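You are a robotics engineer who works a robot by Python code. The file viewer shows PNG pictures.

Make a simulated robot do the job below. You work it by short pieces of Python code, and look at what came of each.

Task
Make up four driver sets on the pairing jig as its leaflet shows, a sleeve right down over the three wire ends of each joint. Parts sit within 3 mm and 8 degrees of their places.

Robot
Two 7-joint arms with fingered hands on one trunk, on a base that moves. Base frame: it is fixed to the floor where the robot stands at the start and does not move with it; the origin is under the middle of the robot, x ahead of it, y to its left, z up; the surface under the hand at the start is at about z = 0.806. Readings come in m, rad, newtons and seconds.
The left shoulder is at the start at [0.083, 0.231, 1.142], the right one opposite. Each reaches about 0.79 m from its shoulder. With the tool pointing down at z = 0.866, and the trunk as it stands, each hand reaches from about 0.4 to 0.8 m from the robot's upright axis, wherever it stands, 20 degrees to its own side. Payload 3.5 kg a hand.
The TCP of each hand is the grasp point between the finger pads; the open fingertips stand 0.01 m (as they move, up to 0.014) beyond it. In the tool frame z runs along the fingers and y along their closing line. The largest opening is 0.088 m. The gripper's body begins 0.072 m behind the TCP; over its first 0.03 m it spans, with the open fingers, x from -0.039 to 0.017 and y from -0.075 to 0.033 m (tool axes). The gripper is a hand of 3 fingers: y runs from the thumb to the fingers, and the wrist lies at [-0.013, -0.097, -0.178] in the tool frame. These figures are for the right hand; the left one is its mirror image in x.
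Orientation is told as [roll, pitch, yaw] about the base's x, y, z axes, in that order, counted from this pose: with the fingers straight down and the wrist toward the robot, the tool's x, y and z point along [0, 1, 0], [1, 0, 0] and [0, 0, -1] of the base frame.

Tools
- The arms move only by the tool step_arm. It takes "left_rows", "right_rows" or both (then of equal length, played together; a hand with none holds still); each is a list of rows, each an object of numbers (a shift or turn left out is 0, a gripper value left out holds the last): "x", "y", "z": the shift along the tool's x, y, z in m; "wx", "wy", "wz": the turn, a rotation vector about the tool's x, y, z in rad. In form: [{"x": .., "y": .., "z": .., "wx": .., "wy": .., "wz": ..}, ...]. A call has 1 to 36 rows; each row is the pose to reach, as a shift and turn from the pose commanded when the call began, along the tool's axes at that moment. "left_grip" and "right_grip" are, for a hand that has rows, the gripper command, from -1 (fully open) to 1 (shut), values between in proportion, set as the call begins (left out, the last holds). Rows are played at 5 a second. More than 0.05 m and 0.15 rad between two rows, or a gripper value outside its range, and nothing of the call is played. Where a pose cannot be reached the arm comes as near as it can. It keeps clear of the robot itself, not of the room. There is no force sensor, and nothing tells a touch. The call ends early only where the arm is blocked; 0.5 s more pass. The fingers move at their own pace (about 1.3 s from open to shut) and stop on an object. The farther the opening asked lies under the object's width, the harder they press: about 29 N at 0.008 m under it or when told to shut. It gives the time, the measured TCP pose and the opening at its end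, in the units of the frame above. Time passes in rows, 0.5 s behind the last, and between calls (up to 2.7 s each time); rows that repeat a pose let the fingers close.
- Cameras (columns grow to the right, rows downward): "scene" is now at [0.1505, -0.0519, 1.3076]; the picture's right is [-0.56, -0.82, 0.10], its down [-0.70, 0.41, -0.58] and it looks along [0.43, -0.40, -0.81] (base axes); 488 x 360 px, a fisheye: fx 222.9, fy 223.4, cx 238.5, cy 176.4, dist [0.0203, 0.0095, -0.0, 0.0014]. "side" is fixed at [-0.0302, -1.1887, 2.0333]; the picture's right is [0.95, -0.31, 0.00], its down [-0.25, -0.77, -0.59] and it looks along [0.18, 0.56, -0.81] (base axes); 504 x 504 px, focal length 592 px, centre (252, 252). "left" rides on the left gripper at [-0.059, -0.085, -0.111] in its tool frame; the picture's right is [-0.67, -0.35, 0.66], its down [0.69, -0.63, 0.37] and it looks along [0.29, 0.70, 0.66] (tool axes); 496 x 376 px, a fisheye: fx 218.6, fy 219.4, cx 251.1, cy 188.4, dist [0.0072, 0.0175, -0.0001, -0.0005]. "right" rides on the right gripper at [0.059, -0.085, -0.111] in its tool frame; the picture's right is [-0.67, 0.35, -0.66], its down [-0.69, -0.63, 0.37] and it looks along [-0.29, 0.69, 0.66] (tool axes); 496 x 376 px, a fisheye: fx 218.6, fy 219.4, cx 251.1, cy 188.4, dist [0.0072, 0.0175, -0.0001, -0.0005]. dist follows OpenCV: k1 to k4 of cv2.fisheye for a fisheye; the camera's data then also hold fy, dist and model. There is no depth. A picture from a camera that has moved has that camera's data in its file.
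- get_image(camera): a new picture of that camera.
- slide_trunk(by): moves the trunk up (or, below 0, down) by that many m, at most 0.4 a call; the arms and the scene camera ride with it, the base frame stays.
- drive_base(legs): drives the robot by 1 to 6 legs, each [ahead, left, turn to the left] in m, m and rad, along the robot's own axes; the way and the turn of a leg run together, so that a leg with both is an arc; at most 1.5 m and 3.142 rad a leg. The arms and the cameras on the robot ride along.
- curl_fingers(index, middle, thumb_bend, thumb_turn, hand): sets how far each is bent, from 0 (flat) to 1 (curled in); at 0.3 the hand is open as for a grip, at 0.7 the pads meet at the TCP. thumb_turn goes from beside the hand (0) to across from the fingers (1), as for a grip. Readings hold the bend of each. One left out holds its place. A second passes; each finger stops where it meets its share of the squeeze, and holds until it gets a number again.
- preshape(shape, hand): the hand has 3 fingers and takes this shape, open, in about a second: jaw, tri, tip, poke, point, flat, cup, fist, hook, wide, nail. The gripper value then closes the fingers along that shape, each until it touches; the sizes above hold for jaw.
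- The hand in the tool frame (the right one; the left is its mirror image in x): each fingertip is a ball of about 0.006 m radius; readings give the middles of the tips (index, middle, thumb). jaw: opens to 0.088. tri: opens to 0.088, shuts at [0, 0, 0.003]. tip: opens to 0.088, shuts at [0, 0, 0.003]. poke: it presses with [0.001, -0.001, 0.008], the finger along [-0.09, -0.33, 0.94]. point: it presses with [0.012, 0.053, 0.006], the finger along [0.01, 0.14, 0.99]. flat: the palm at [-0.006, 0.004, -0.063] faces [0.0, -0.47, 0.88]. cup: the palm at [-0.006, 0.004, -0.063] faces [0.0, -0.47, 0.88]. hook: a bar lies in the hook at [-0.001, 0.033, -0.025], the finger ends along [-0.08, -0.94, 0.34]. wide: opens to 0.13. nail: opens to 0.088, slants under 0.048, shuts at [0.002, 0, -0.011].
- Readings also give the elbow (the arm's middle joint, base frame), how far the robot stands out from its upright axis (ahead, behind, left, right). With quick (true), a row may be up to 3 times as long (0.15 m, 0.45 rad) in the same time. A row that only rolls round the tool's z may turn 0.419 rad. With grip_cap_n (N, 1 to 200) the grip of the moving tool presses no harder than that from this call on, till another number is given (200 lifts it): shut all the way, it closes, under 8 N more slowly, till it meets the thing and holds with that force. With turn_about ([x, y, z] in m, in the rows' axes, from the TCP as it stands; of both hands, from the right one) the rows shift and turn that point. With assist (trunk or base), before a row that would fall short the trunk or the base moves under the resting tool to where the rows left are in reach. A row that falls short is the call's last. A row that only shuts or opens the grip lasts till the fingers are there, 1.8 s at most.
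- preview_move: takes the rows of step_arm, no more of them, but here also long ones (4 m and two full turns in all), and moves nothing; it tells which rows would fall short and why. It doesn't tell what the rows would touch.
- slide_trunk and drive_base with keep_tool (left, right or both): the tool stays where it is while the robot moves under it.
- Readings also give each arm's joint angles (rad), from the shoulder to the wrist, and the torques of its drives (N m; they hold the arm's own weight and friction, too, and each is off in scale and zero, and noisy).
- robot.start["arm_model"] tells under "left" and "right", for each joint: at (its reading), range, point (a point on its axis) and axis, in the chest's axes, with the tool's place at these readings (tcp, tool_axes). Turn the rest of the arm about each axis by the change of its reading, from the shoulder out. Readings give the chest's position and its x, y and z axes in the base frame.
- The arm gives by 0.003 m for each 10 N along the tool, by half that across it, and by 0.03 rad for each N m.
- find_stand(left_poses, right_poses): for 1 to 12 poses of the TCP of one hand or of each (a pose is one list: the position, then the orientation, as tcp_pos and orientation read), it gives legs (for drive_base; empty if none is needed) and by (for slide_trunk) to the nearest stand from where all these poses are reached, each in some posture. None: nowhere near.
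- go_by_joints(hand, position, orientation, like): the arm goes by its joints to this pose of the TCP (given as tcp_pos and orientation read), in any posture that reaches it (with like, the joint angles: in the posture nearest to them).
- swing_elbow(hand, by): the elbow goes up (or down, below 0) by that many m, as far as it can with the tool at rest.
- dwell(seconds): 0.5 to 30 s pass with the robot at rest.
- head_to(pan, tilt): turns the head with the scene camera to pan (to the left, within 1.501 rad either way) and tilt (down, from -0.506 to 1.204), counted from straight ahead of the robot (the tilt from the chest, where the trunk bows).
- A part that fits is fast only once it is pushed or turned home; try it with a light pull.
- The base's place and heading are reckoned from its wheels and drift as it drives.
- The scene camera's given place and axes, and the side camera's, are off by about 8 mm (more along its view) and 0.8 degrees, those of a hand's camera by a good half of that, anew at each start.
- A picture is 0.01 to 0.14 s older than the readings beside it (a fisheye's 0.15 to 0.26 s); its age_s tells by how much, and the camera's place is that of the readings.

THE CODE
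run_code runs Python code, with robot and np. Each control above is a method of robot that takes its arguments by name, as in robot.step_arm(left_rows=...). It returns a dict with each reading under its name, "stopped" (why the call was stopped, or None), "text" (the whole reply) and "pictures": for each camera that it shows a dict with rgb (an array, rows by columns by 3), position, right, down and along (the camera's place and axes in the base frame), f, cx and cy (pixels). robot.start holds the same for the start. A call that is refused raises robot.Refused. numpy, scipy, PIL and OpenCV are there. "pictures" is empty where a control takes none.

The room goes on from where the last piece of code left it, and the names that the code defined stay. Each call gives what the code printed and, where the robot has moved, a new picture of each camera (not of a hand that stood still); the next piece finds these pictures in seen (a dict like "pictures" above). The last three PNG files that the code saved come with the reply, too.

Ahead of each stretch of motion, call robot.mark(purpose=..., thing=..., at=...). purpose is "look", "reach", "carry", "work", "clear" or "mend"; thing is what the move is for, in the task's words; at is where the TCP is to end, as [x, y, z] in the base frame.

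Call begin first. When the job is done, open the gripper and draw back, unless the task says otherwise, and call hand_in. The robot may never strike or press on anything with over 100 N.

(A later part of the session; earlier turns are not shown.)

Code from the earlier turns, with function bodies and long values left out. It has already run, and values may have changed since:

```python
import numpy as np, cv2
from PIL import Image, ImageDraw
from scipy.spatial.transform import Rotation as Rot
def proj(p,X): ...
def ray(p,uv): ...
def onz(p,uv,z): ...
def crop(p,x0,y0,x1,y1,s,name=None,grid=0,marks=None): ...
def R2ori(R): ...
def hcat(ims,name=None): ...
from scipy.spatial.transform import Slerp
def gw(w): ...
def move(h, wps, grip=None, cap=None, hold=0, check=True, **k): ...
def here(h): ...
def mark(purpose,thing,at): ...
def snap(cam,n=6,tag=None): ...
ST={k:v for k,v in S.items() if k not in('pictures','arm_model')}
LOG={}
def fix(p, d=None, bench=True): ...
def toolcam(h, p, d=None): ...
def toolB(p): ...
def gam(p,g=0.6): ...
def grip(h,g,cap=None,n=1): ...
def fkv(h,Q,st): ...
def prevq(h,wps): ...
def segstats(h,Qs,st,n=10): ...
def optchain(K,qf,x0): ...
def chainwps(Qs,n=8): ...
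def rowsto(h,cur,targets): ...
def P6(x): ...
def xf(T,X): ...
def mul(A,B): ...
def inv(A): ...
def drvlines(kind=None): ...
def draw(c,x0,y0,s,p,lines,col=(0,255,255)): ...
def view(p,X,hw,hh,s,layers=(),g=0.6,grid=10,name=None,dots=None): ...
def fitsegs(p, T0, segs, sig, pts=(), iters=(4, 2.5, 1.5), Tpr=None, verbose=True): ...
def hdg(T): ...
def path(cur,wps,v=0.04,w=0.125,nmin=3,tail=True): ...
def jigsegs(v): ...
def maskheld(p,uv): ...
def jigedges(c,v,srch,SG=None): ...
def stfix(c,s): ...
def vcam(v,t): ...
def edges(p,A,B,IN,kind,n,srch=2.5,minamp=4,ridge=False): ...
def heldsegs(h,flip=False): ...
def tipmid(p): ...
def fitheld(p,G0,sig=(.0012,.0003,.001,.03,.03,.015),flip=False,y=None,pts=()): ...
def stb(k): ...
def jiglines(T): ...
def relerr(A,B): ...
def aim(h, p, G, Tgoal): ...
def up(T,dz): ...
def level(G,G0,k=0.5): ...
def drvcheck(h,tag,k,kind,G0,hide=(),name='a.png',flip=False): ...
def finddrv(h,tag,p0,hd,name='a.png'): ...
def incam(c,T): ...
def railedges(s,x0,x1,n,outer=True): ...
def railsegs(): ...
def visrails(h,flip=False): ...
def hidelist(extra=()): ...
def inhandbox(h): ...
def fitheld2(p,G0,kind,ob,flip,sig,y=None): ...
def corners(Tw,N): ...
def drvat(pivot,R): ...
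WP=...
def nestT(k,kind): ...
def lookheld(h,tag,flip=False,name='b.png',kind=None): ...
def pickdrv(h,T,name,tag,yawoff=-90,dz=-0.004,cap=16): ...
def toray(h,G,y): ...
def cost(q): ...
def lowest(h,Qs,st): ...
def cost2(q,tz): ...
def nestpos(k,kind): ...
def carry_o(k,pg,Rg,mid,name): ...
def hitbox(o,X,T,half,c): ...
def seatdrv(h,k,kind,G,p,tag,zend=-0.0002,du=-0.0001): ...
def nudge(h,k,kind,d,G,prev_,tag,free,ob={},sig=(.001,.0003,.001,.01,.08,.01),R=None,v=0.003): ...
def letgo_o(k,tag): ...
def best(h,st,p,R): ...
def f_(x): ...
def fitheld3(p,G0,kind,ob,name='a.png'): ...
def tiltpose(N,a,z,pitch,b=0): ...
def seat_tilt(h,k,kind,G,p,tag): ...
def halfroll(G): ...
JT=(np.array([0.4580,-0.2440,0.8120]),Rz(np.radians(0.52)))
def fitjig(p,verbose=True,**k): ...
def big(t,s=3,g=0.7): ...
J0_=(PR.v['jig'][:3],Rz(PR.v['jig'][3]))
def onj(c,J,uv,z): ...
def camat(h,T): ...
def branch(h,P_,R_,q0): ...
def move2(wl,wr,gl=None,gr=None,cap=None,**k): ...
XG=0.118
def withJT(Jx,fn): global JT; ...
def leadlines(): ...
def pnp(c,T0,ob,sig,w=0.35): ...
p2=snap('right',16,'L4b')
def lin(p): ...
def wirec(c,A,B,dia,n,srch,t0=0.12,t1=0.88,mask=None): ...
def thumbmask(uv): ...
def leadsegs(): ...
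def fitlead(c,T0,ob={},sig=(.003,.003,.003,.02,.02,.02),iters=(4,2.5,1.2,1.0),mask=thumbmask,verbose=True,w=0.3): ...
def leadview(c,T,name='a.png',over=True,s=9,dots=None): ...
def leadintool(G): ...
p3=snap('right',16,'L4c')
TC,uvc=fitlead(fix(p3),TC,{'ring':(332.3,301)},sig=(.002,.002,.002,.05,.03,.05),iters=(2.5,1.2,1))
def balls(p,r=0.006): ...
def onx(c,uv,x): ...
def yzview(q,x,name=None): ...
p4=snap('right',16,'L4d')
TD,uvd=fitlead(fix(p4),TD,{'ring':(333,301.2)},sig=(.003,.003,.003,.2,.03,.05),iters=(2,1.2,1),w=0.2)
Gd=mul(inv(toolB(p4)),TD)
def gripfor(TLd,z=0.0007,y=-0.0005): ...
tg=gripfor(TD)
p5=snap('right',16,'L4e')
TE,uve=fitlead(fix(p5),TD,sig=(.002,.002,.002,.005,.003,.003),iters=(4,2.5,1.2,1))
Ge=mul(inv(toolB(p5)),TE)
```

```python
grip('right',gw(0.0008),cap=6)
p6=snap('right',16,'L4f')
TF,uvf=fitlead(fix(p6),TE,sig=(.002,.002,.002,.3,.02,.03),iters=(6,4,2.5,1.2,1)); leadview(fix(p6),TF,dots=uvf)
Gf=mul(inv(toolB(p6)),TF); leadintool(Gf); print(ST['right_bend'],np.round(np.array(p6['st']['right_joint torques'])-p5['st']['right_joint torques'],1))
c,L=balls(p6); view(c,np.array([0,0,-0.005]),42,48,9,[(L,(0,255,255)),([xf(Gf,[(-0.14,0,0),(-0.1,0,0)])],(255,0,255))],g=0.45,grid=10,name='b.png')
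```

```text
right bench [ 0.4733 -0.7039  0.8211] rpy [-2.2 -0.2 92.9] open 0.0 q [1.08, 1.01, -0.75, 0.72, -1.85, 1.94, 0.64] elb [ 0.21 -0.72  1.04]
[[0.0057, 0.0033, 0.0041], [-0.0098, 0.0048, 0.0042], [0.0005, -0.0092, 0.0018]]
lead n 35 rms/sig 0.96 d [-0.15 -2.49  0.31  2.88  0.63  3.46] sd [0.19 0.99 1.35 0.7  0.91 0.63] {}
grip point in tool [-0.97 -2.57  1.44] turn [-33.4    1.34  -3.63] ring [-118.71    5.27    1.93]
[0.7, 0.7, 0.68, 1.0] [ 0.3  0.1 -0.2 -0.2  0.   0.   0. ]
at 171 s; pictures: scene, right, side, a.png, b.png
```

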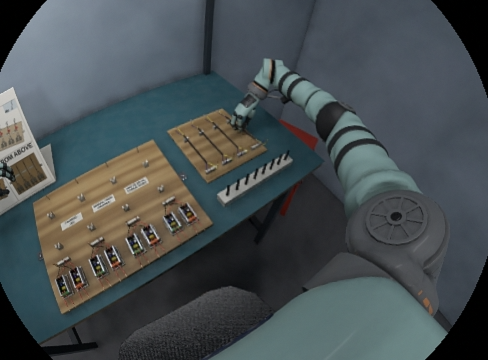

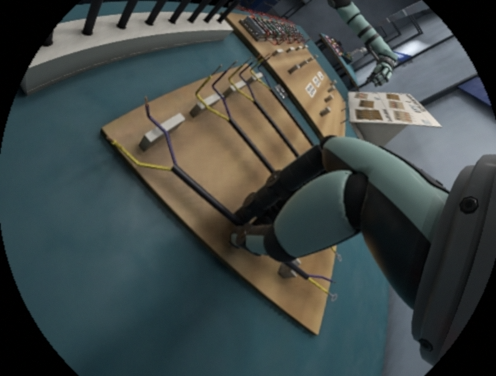

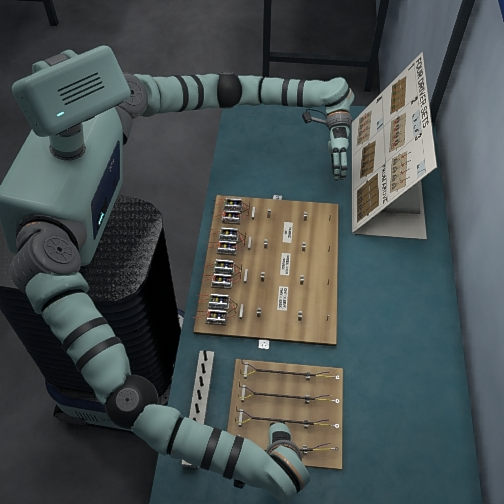

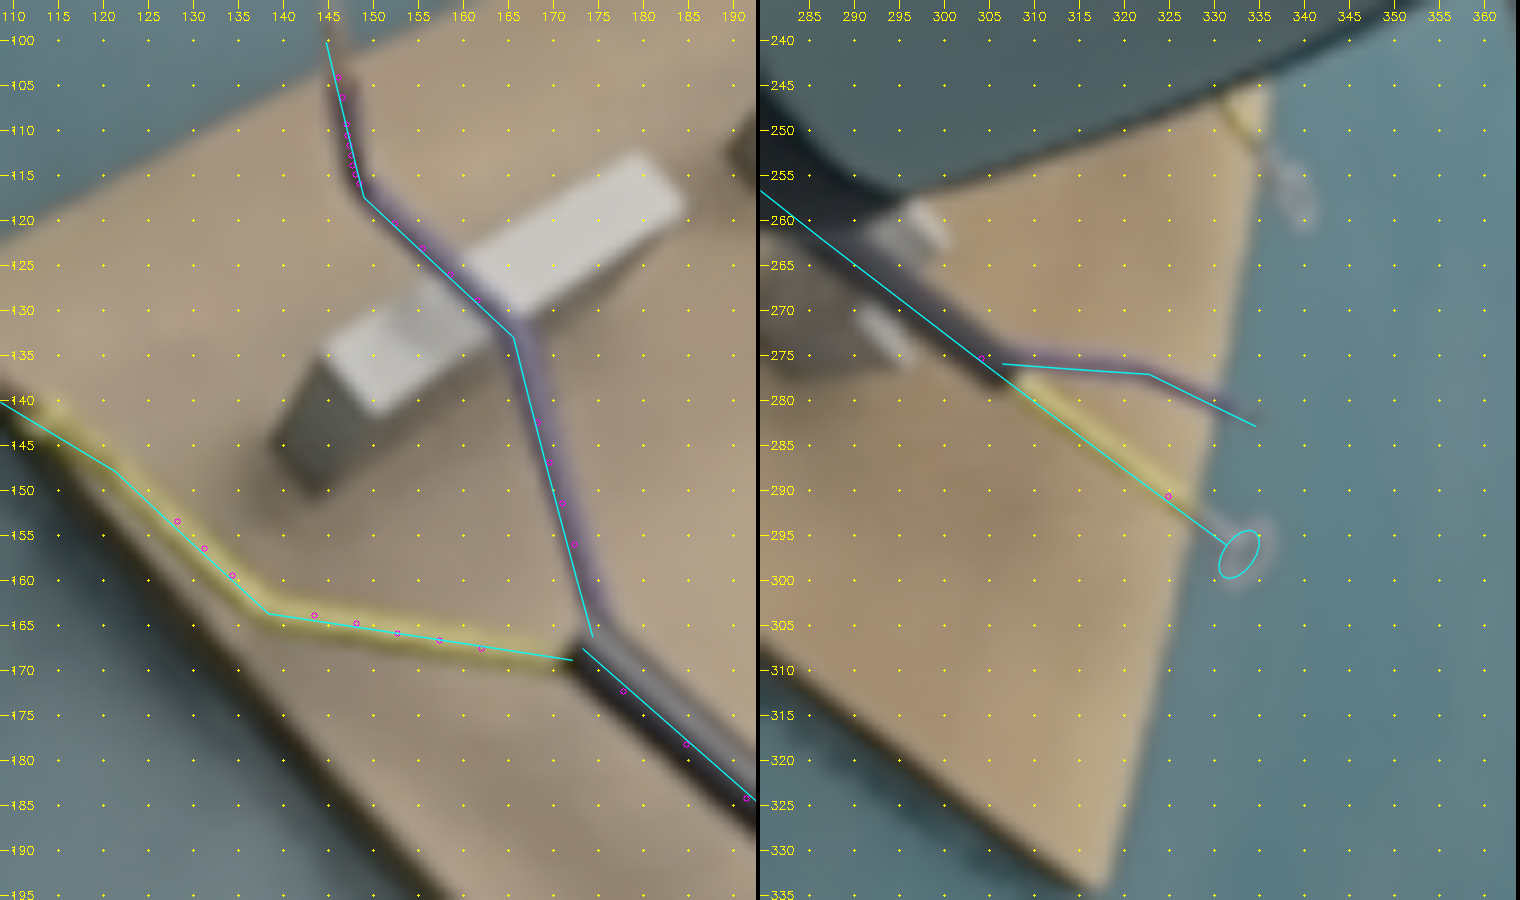

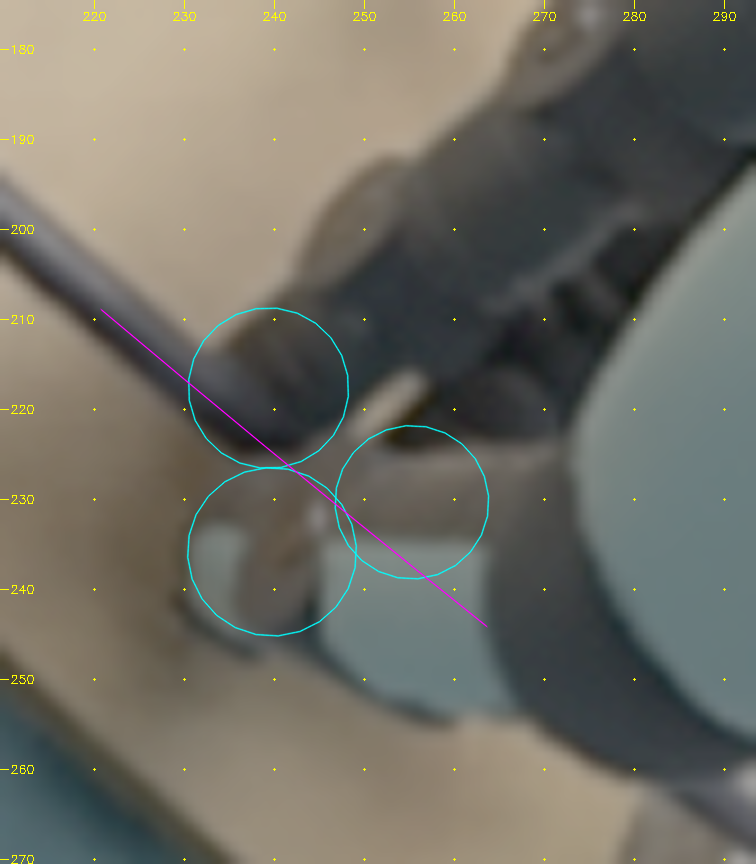

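```python
TF,uvf=fitlead(fix(p6),TF,{'ring':(333.3,296.9)},sig=(.002,.002,.002,.3,.02,.03),iters=(1.5,1),w=0.2)
Gf=mul(inv(toolB(p6)),TF); leadintool(Gf)
PINA=0.1072; ZAX=0.0135
def stL(J,k,dz=0,da=0,db=0): return mul(J,(np.array([PINA+da,stb(k)+db,ZAX+dz]),np.eye(3)))
tg=mul(stL(JT,4,0.048,0.002),inv(Gf)); print(tg[0],np.degrees(R2ori(tg[1])))
p0,R0_=here('right')
mid=Slerp([0,1],Rot.from_matrix([R0_,tg[1]]))
wps=[(p0+[0,0,0.04],R0_),(p0+[-0.004,0.05,0.07],mid(0.4).as_matrix()),(tg[0]+[0.002,-0.05,0.018],mid(0.95).as_matrix()),tg]
print(prevq('right',wps),prevq('right',wps+[mul(stL(JT,4),inv(Gf))]),branch('right',tg[0],tg[1],np.array(ST['right_joint angles'])))
mark('carry','lead to station 4',tg[0])
move('right',[(p0+[0,0,0.022],R0_)],v=0.012)
p7=snap('right',16,'L4g')
TG,uvg=fitlead(fix(p7),mul(toolB(p7),Gf),sig=(.001,.001,.001,.2,.02,.02),iters=(5,3,2,1)); leadview(fix(p7),TG,dots=uvg)
Gg=mul(inv(toolB(p7)),TG); leadintool(Gg); print(ST['right_fingertips'])
```

```text
lead n 36 rms/sig 0.95 d [ 0.04 -0.22  0.48 -0.18 -0.04  0.08] sd [0.17 0.39 0.52 0.53 0.27 0.2 ] {'ring': [-0.1, 0.2]}
grip point in tool [-1.02 -2.79  0.96] turn [-33.22   1.35  -3.73] ring [-118.74    5.23    1.41]
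[ 0.44970898 -0.39139133  0.8727341 ] [-2.77137835 33.13480618 85.86144321]
(13, 13, 'every row is in reach') (14, 14, 'every row is in reach') (array([ 1.28,  0.58, -0.91,  1.52, -2.64,  2.08,  1.91]), np.float64(0.22))
right bench [ 0.4749 -0.7061  0.8419] rpy [-1.9 -0.1 93. ] open 0.0 q [1.1, 1.04, -0.75, 0.77, -1.84, 1.97, 0.67] elb [ 0.21 -0.72  1.05]
lead n 48 rms/sig 0.83 d [-0.45 -0.86  0.69 -3.52  1.76 -0.65] sd [0.18 0.54 0.73 0.35 0.4  0.31] {}
grip point in tool [-0.55 -3.63  0.25] turn [-29.84   3.17  -2.59] ring [-118.26    3.13    5.13]
[[0.0057, 0.0033, 0.0041], [-0.0098, 0.0048, 0.0042], [0.0005, -0.0092, 0.0018]]
at 172 s; pictures: scene, right, side, a.png
```

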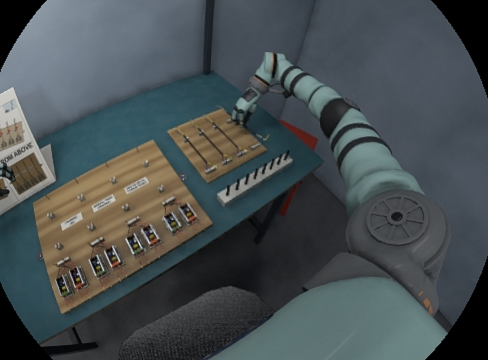

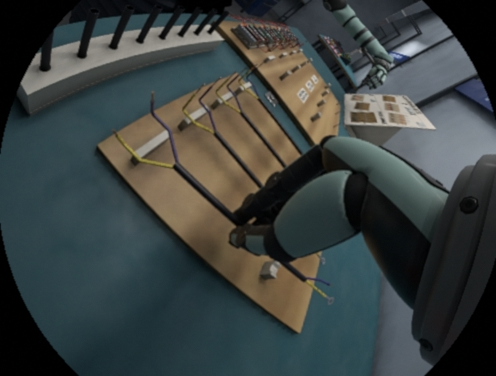

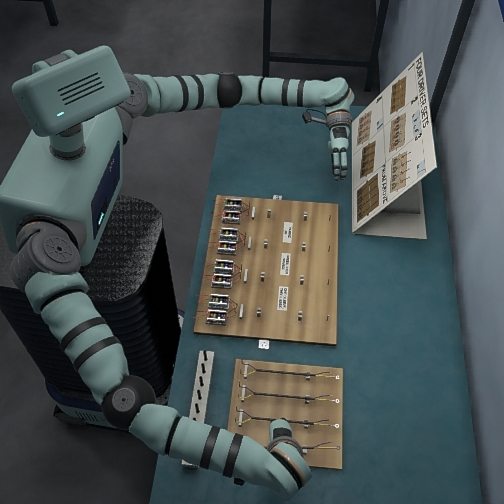

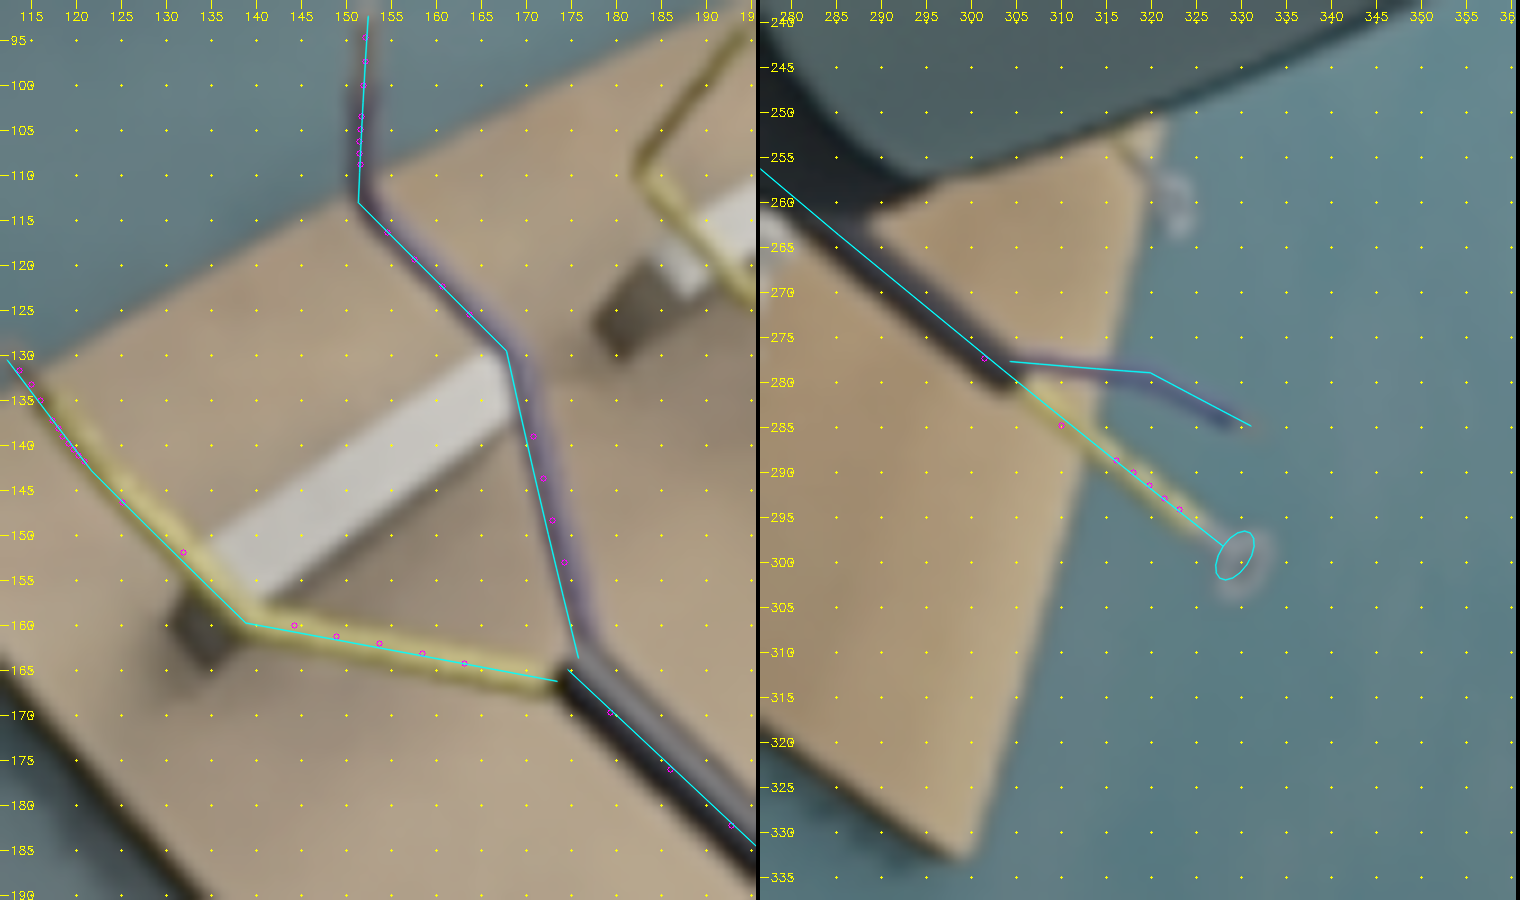

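```python
TG,uvg=fitlead(fix(p7),TG,{'ring':(330.2,300.2)},sig=(.002,.002,.002,.3,.02,.03),iters=(1.5,1),w=0.2); Gg=mul(inv(toolB(p7)),TG); leadintool(Gg)
tg=mul(stL(JT,4,0.050,0.002),inv(Gg)); print(tg[0],np.degrees(R2ori(tg[1])))
p0,R0_=here('right'); mid=Slerp([0,1],Rot.from_matrix([R0_,tg[1]]))
wps=[(p0+[0,0.003,0.03],mid(0.1).as_matrix()),(p0+[-0.004,0.06,0.052],mid(0.45).as_matrix()),(tg[0]+[0.002,-0.05,0.016],mid(0.95).as_matrix()),tg]
mark('carry','lead to station 4',tg[0])
move('right',wps,v=0.03,w=0.1)
p8=snap('right',16,'S4a')
TH,uvh=fitlead(fix(p8),mul(toolB(p8),Gg),sig=(.001,.001,.001,.2,.02,.02),iters=(5,3,2,1)); leadview(fix(p8),TH,dots=uvh)
Gh=mul(inv(toolB(p8)),TH); leadintool(Gh); print(ST['right_fingertips'])
Image.fromarray(big('S4a')).save('b.png')
```

```text
lead n 49 rms/sig 0.78 d [ 0.17 -0.42  0.58  0.3  -0.3  -0.26] sd [0.11 0.28 0.38 0.38 0.16 0.13] {'ring': [0.1, -0.1]}
grip point in tool [-0.72 -4.05 -0.33] turn [-30.11   2.79  -2.42] ring [-118.48    2.17    3.88]
[ 0.45004054 -0.39094109  0.87315051] [-3.79204803 30.02030815 87.03008841]
right bench [ 0.4459 -0.3866  0.8734] rpy [-4.3 30.1 87. ] open 0.0 q [1.32, 0.67, -0.99, 1.61, -2.47, 1.92, 2.03] elb [ 0.28 -0.62  1.05]
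lead n 37 rms/sig 1.02 d [ 0.42  1.18 -3.64  7.91 -0.86 -2.44] sd [0.19 0.26 1.85 0.73 1.11 0.08] {}
grip point in tool [-0.88 -1.19  2.24] turn [-37.93   2.68   0.48] ring [-118.75   -0.34    7.68]
[[0.0057, 0.0033, 0.0041], [-0.0087, 0.0032, 0.0022], [0.0012, -0.0098, 0.0029]]
at 175 s; pictures: scene, right, side, a.png, b.png
```

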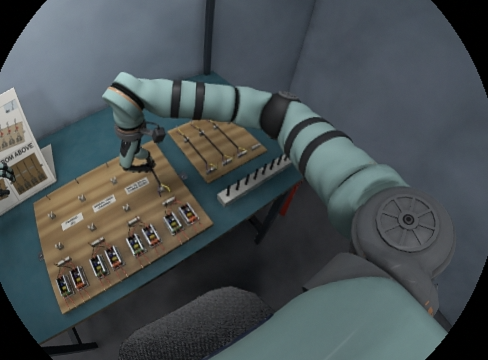

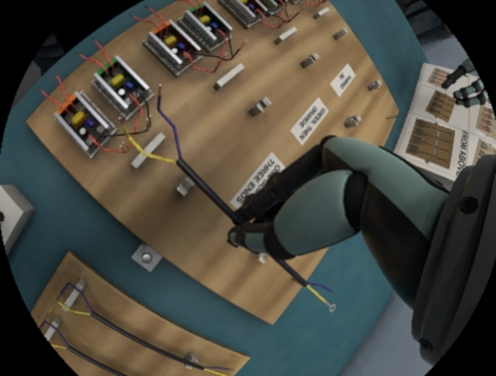

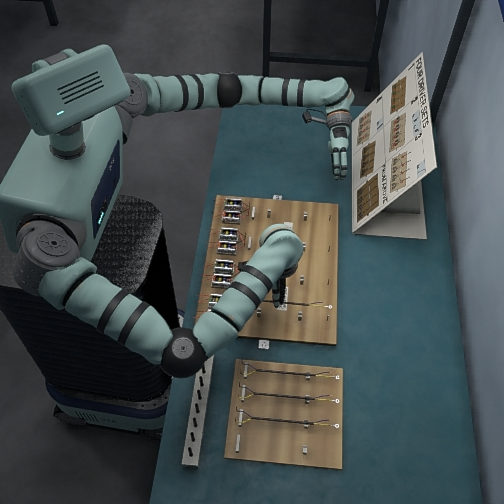

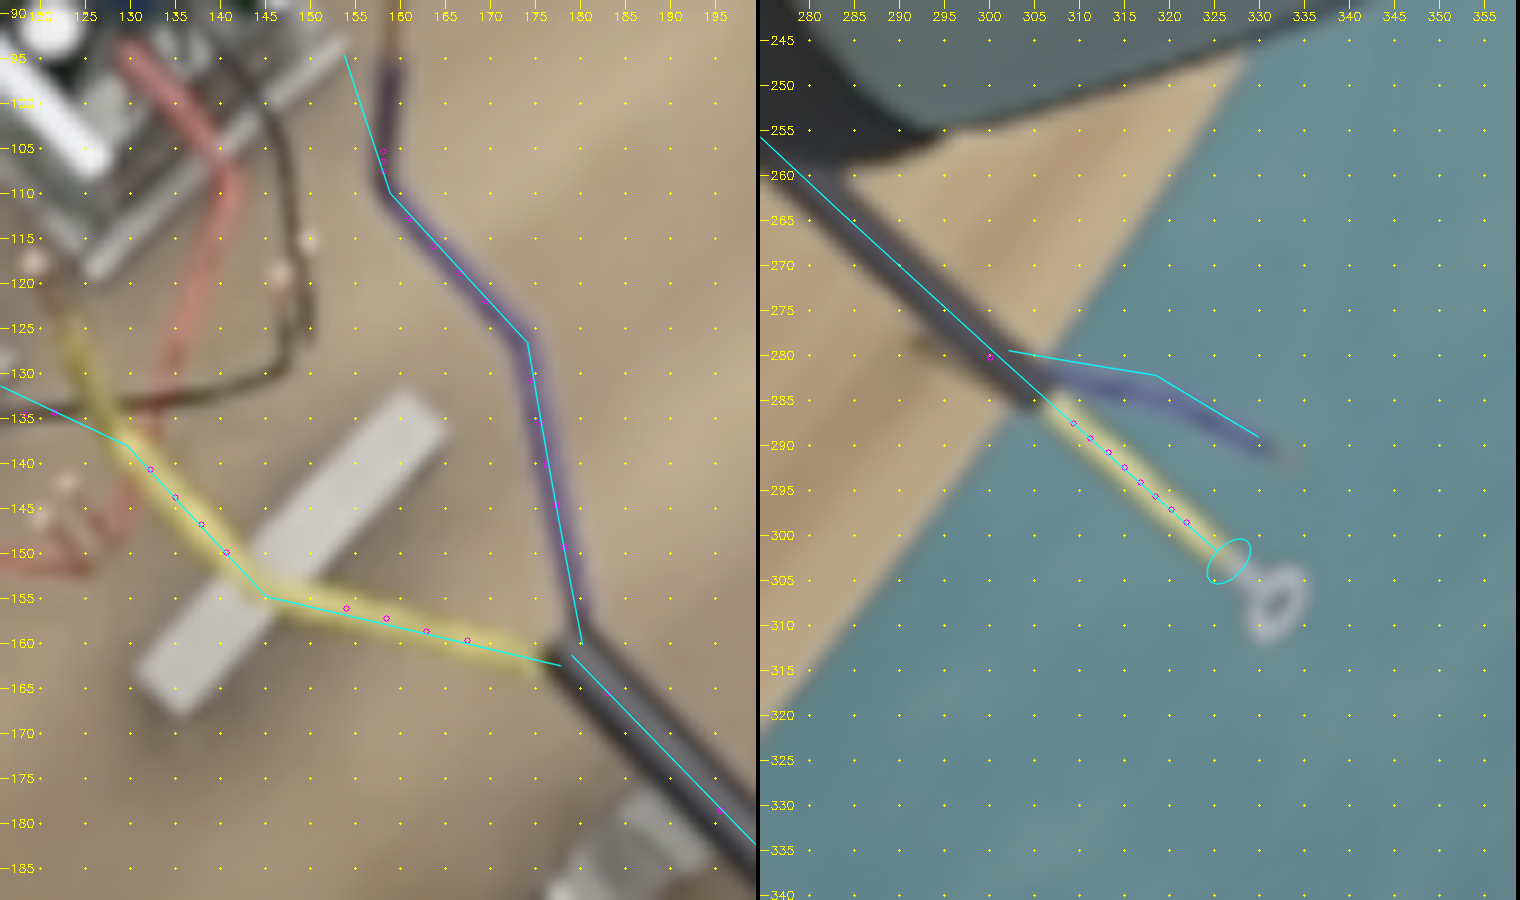

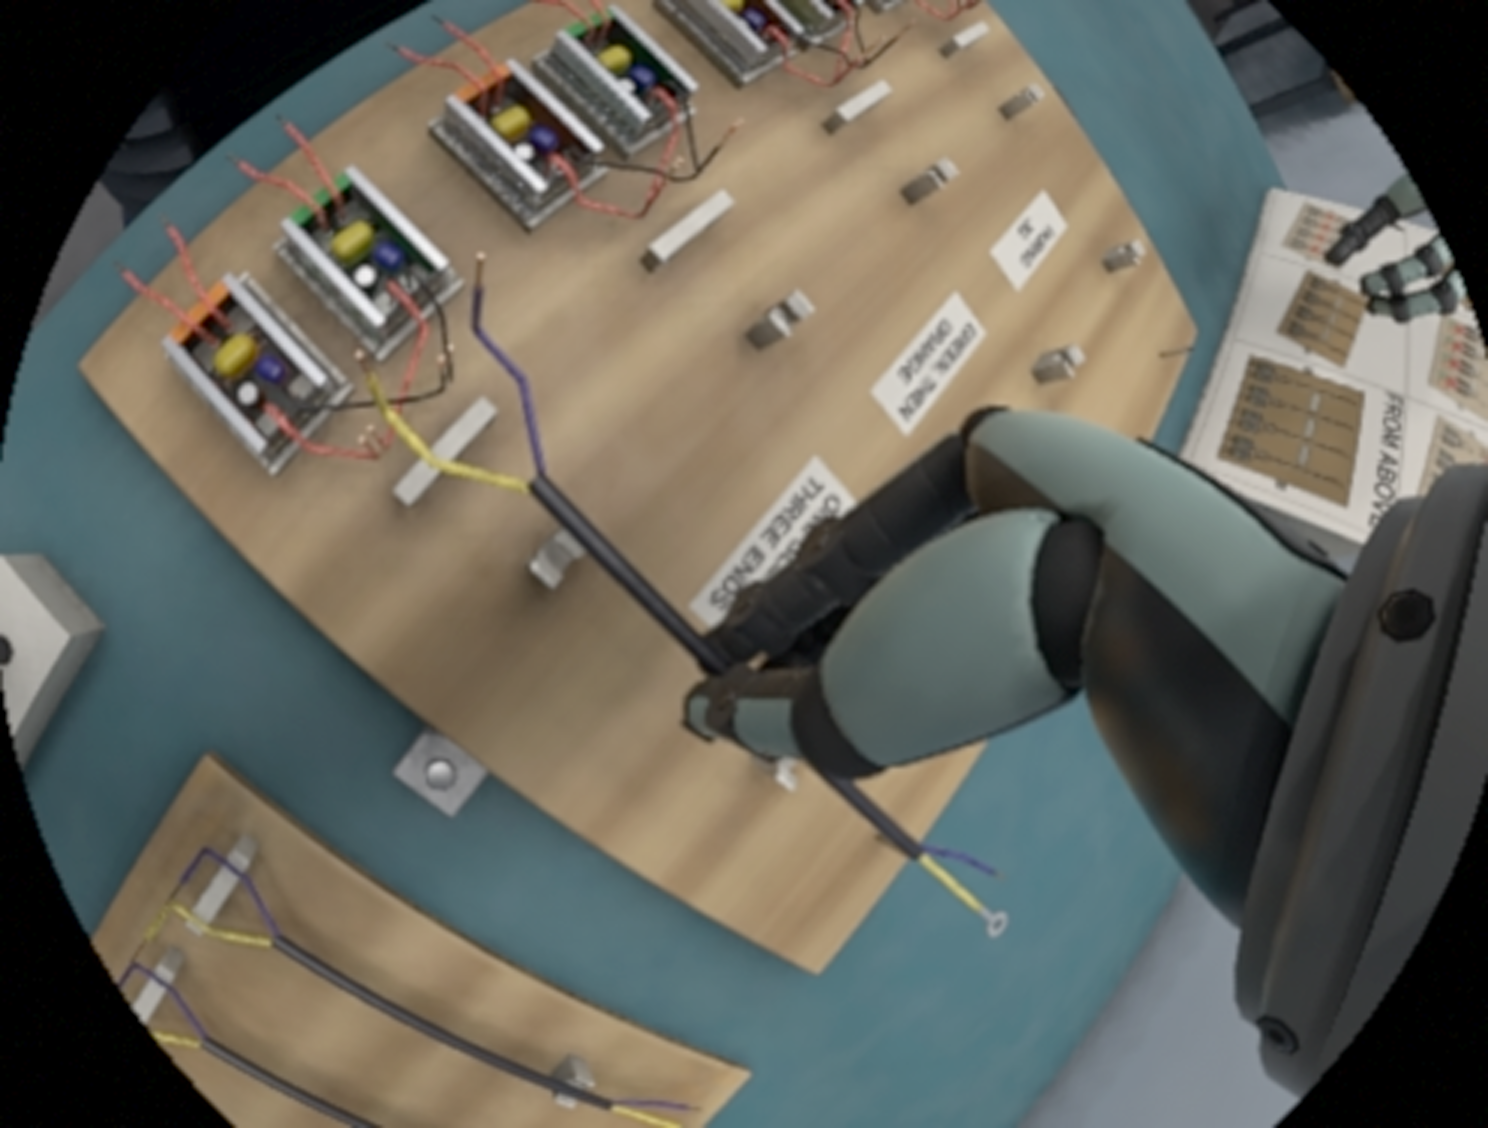

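```python
ob=dict(pb=(157.9,108.5),pt=(160,85.8),yt=(119.3,117.6),ring=(331.9,307.8),sh0=(179,161),pe=(174,126.5))
TH=pnp(fix(p8),mul(toolB(p8),Gg),ob,(.003,.005,.005,1,.1,.1))
TH,uvh=fitlead(fix(p8),TH,{'ring':(331.9,307.8),'yt':(119.3,117.6)},sig=(.002,.002,.002,.05,.03,.05),iters=(1.5,1),w=0.2); leadview(fix(p8),TH,dots=uvh)
Gh=mul(inv(toolB(p8)),TH); leadintool(Gh)
J8,u8=fitjig(p8,hide=hidelist()); print(J8[0],hdg(J8),relerr(TH,stL(J8,4)))
def wiretips(J,k): return {kd+n:xf(mul(J,nestT(k,kd)),WP[kd][n]) for kd in 'go' for n in('kt','rt','kb','rb')}
pl_=lambda J,k:[xf(J,[(PINA,stb(k),0),(PINA,stb(k),0.026)])]
c8=fix(p8); view(c8,xf(J8,(-0.04,stb(4)+0.03,0.0)),150,130,4,[(jiglines(J8)+pl_(J8,4)+pl_(J8,1),(0,255,255))],name='b.png',dots=u8)
print({k:proj(c8,v).round(1).tolist() for k,v in wiretips(J8,4).items()})
Image.fromarray(crop(gam(p8,0.6),105,100,165,160,16,grid=5)).save('c.png')
```

```text
res [[0.4, 0.9], [0.3, -0.6], [0.0, 1.2], [0.1, 0.1], [-0.4, -0.3], [-0.4, -0.5]] d [-0.17  0.39  1.78 -1.33 -2.57 -2.94] sd [0.19 0.19 0.52 0.48 0.32 0.12]
lead n 52 rms/sig 0.97 d [-0.46  0.15 -0.56 -0.47 -0.43 -0.04] sd [0.1  0.07 0.34 0.2  0.21 0.04] {'ring': [0.2, -0.0], 'yt': [0.1, 0.1]}
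grip point in tool [-0.17 -4.23 -1.68] turn [-28.22   0.62   1.22] ring [-118.13   -6.33    0.14]
jig n 326 mad 0.33 d [-1.59  3.91 -0.21 -0.16 -0.67  0.  ] sd [0.05 0.04 0.15 0.05 0.08 0.03]
[ 0.45639448 -0.2400812   0.81310909] 0.5246313937295679 [-0.71 -4.66 55.81 -1.75 -2.79 -2.68]
{'gkt': [148.6, 114.3], 'grt': [122.0, 140.8], 'gkb': [149.1, 125.8], 'grb': [127.5, 147.9], 'okt': [145.6, 117.1], 'ort': [119.1, 143.8], 'okb': [146.7, 128.1], 'orb': [125.1, 150.5]}
at 175 s; pictures: a.png, b.png, c.png
```

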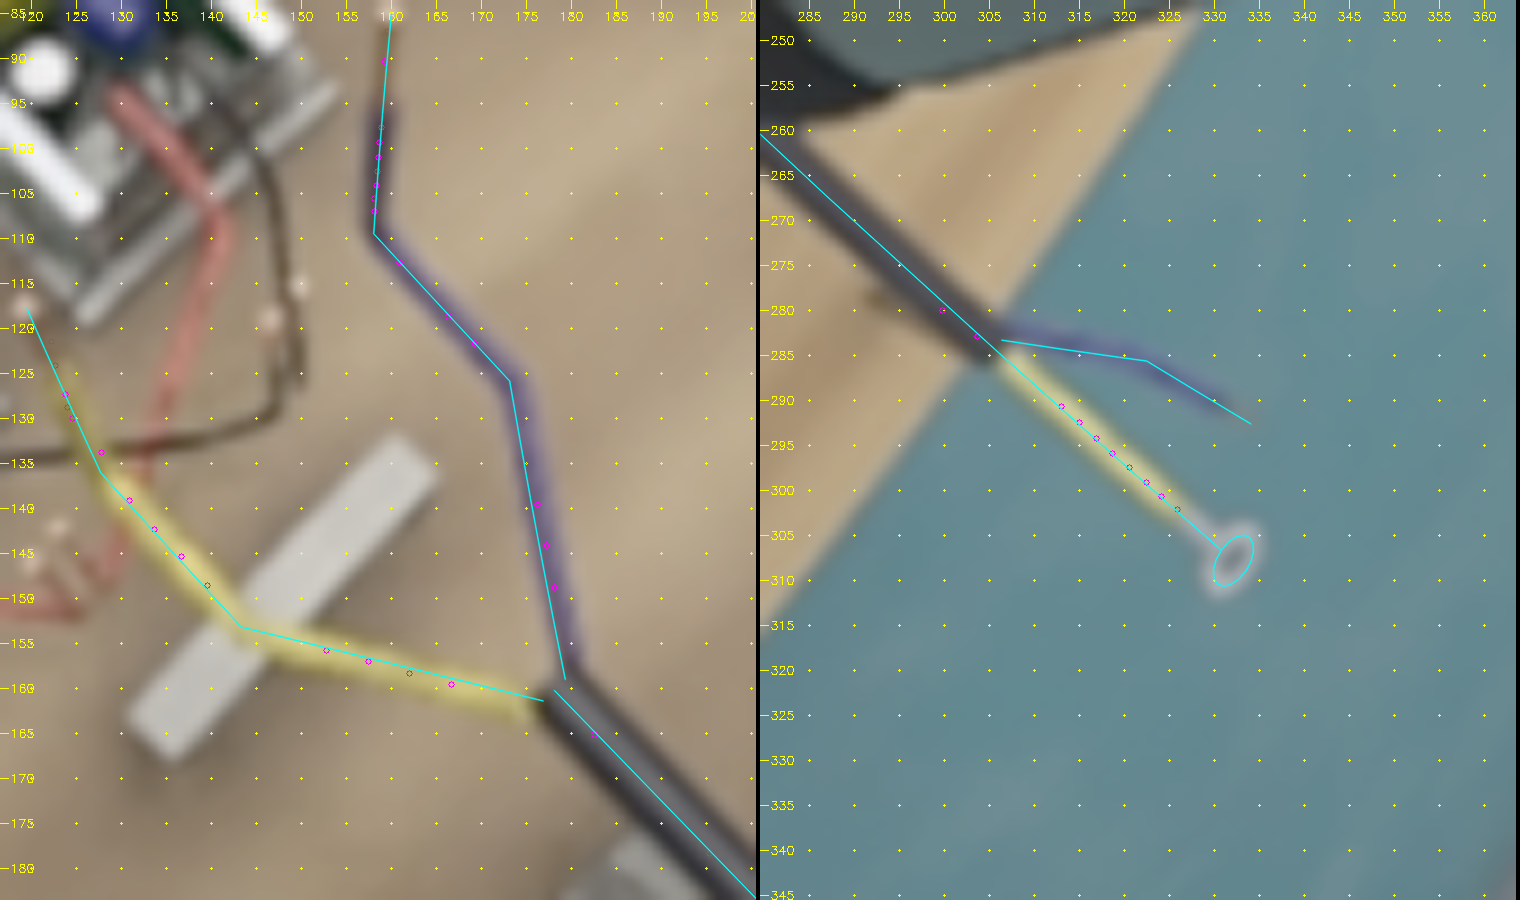

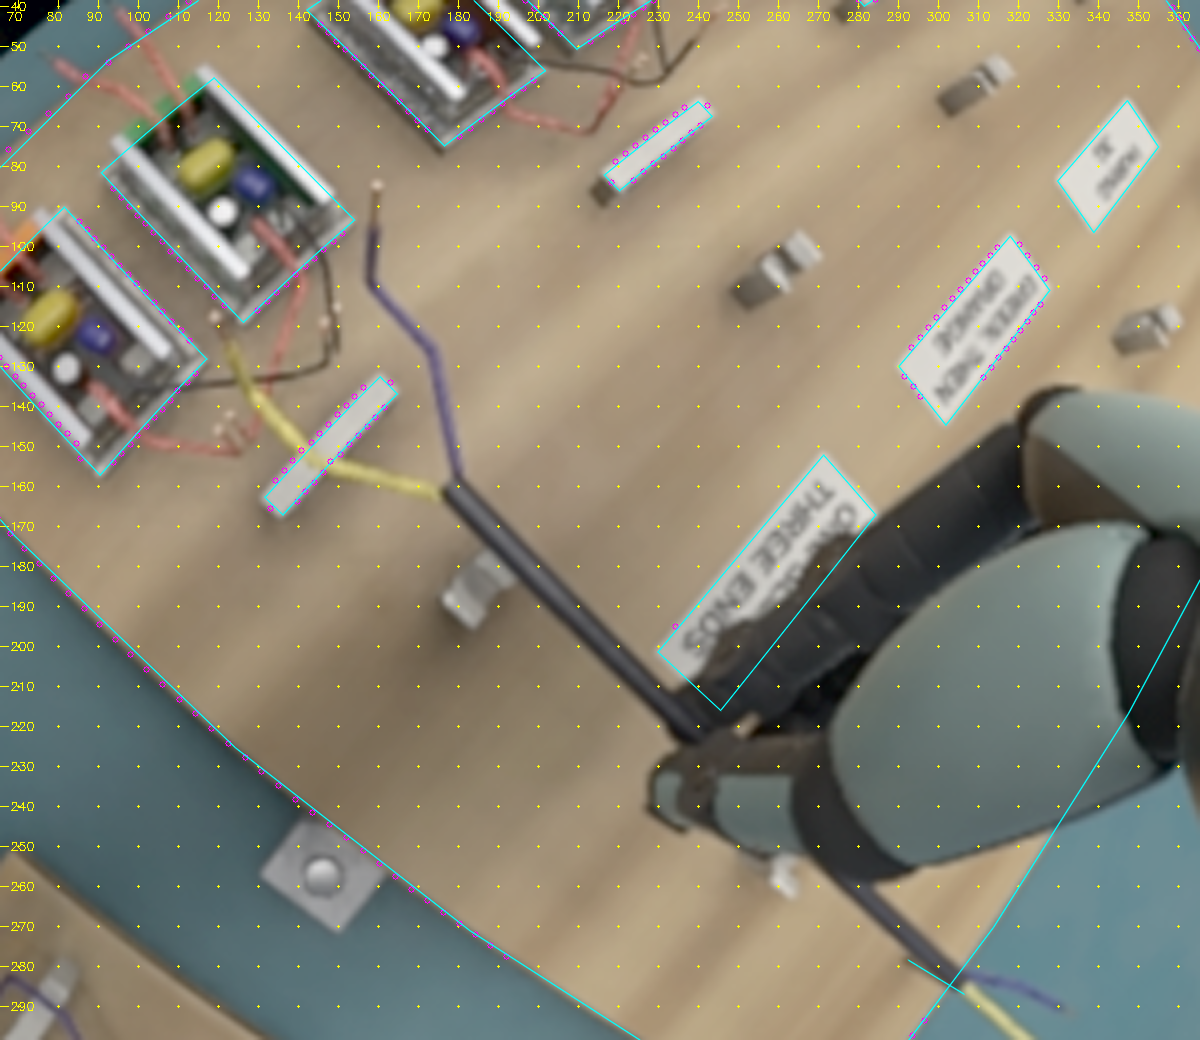

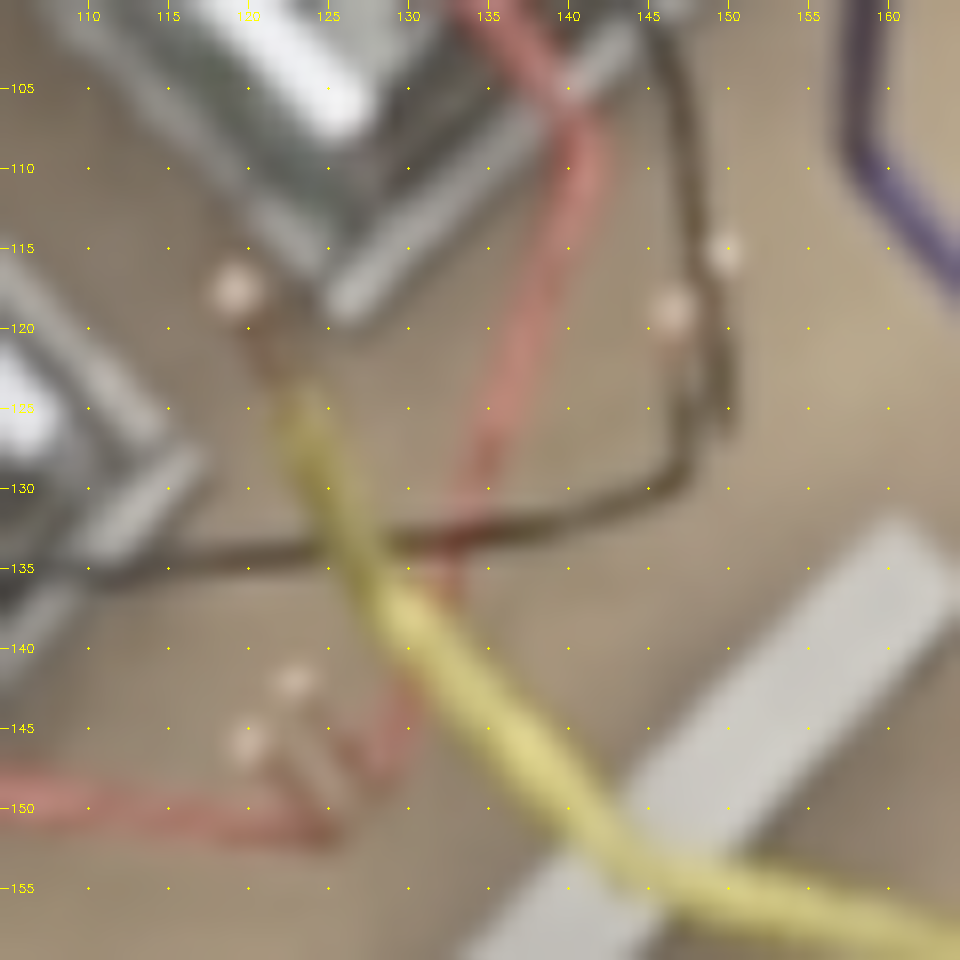

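```python
sd2=snap('side',24,'sd_S4a'); pl2=snap('left',24,'Lobs_S4a')
cs=incam(fix(sd2),J0_)
a=crop(gam(sd2,1.0),318,298,342,326,28,grid=2); b=crop(gam(LOG['sd_clear'],1.0),318,298,342,326,28,grid=2)
Image.fromarray(hcat([a,b])).save('a.png')
rj=xf(inv(J8),TH[0]); print('ring in jig',rj.round(4),'side px',proj(cs,rj).round(2),'pin px',proj(cs,np.array([(PINA,stb(4),0),(PINA,stb(4),0.026)])).round(2))
Jl,ul=fitjig(pl2,near=0.7,hide=hidelist()); cl=incam(fix(pl2),Jl); print(Jl[0],hdg(Jl),proj(cl,rj).round(2),proj(cl,np.array([(PINA,stb(4),0),(PINA,stb(4),0.026)])).round(2))
Image.fromarray(crop(gam(pl2,1.0),275,115,335,175,16,grid=5)).save('b.png')
print({k:(onz(incam(c8,J8),np.array(u),0.0467)*1e3).round(2) for k,u in dict(gk=(149.8,115.3),ok=(146.7,118.9),gr=(122.9,142.1),orr=(120.1,146)).items()}, (onz(incam(c8,J8),np.array((292.3,278.4)),0.0)*1e3).round(2))
```

```text
ring in jig [ 0.1065 -0.1549  0.0693] side px [329.71 306.8 ] pin px [[326.92 320.1 ]
 [328.07 314.59]]
jig n 221 mad 0.27 d [-1.72  1.81 -0.54  0.07 -0.16  0.1 ] sd [0.22 0.34 0.36 0.06 0.09 0.07]
[ 0.45664272 -0.24191965  0.81162504] 0.6232317328771627 [292.92 134.54] [[313.35 156.14]
 [305.87 148.43]]
{'gk': array([-105.57, -136.85,   46.7 ]), 'ok': array([-105.25, -139.93,   46.7 ]), 'gr': array([-105.61, -161.03,   46.7 ]), 'orr': array([-105.19, -163.99,   46.7 ])} [ 107.07 -150.33    0.  ]
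at 175 s; pictures: a.png, b.png
```

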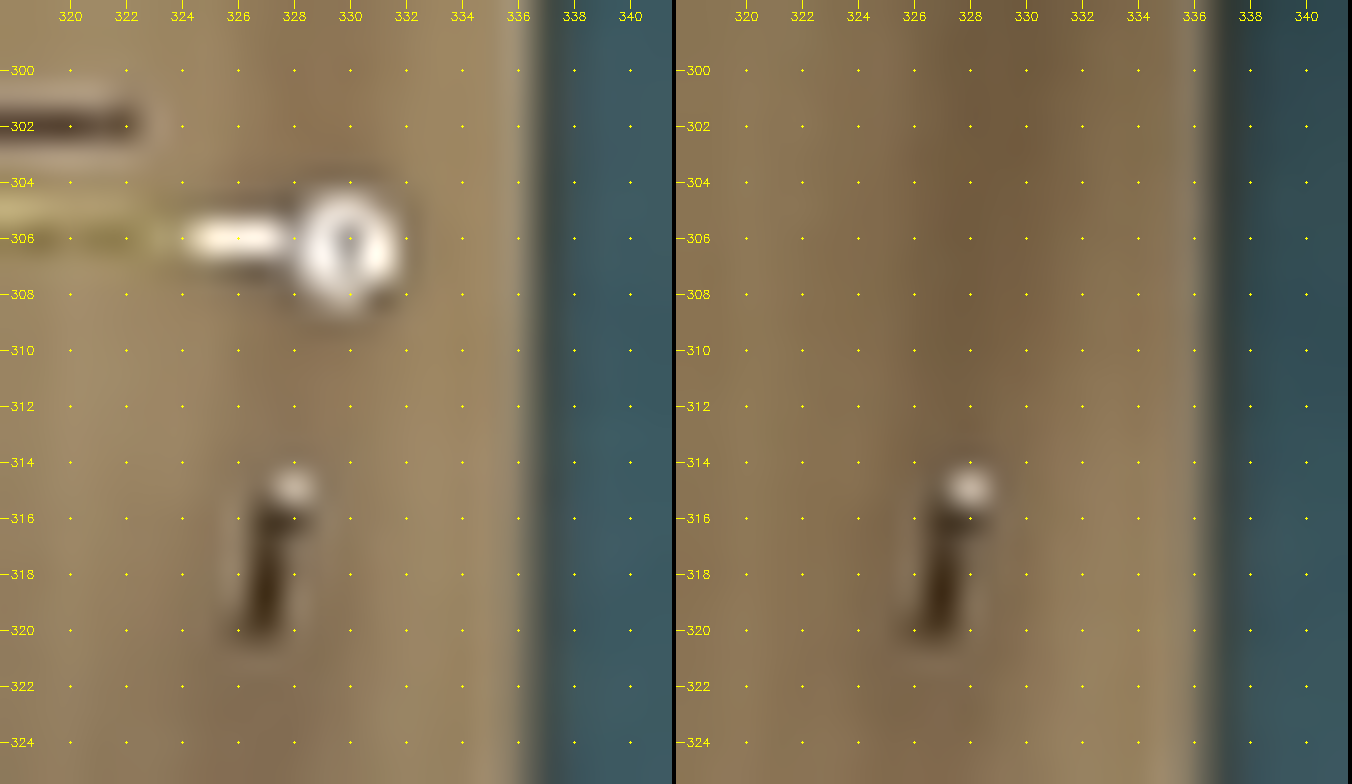

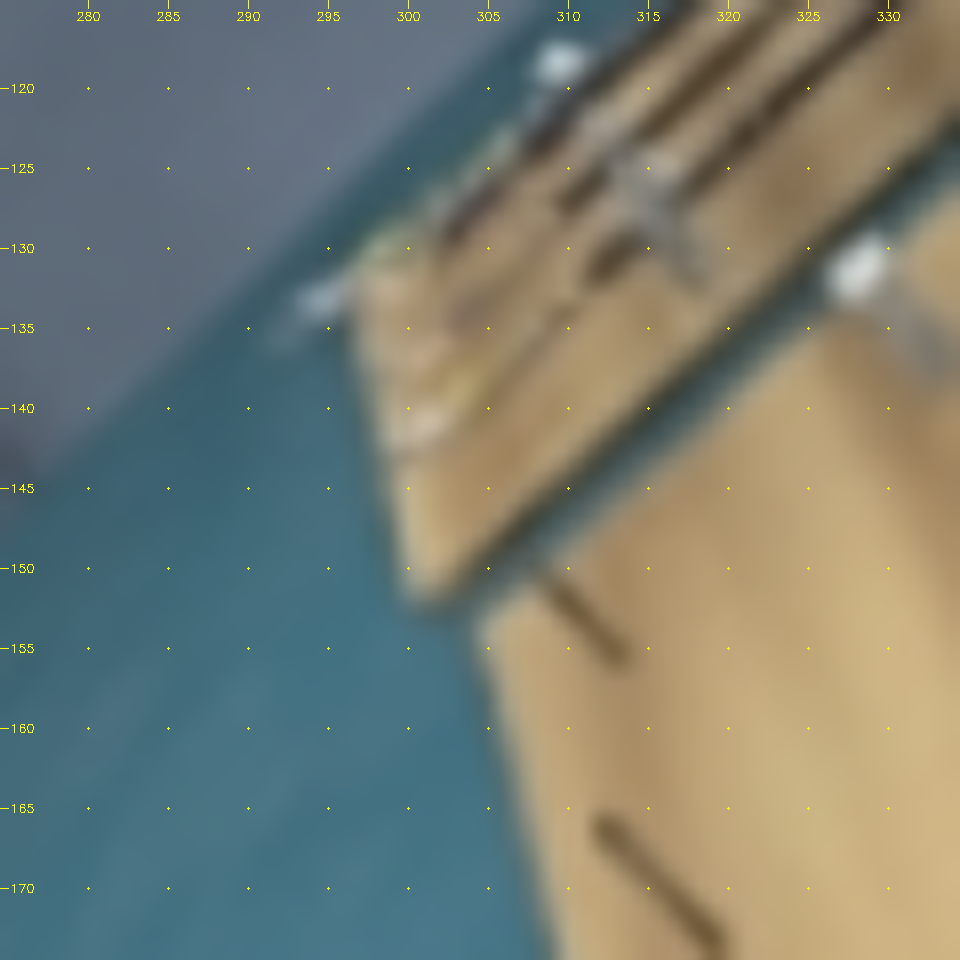

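```python
Image.fromarray(crop(gam(pl2,1.0),305,185,355,255,14,grid=5)).save('c.png')
print([proj(cl,np.array([(PINA,stb(k),z) for z in (0,0.022,0.025,0.028)])).round(1).tolist() for k in (1,2)])
def lstep(k,G,J,wps,tag,v=0.012,sig=(.001,.001,.001,.05,.01,.01)):
    move('right',[mul(stL(J,k,dz=z*1e-3,da=a*1e-3,db=b*1e-3),inv(G)) for a,b,z in wps],v=v,w=0.04)
    q=snap('right',16,tag); c=fix(q)
    T,uv=fitlead(c,mul(toolB(q),G),sig=sig,iters=(3,2,1.2,1)); leadview(c,T,dots=uv)
    G2=mul(inv(toolB(q)),T); leadintool(G2); J2,_=fitjig(q,hide=hidelist()); print('lead vs seat',relerr(T,stL(J2,k)))
    return q,G2,J2
mark('carry','lead onto station 4',xf(stL(J8,4),(-XG,0,0)))
q,G,J=lstep(4,Gh,J8,[(1.5,0,42),(1.5,0,25),(0,0,16.5)],'S4b')
sd3=snap('side',24,'sd_S4b'); Image.fromarray(crop(gam(sd3,1.0),316,304,340,326,28,grid=2)).save('b.png')
```

```text
[[[340.8, 247.8], [330.0, 237.6], [328.4, 236.1], [326.8, 234.6]], [[328.1, 201.7], [319.1, 192.6], [317.9, 191.3], [316.6, 190.0]]]
right bench [ 0.4475 -0.3894  0.84  ] rpy [-1.3 28.4 91. ] open 0.0 q [1.26, 0.64, -0.99, 1.54, -2.43, 1.85, 1.95] elb [ 0.27 -0.61  1.03]
lead n 36 rms/sig 1.07 d [ 0.17  0.08  0.13  3.06 -1.21 -0.25] sd [0.19 0.16 0.89 0.47 0.67 0.1 ] {}
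grip point in tool [-0.34 -4.22 -1.83] turn [-31.26  -0.55   1.83] ring [-118.28   -8.1    -1.9 ]
jig n 337 mad 0.29 d [-1.01  1.81  0.78  0.08 -0.38 -0.16] sd [0.04 0.03 0.11 0.04 0.05 0.02]
lead vs seat [ 0.5  -0.26 19.8   2.83 -1.65 -0.45]
at 177 s; pictures: scene, right, side, c.png, a.png, b.png
```

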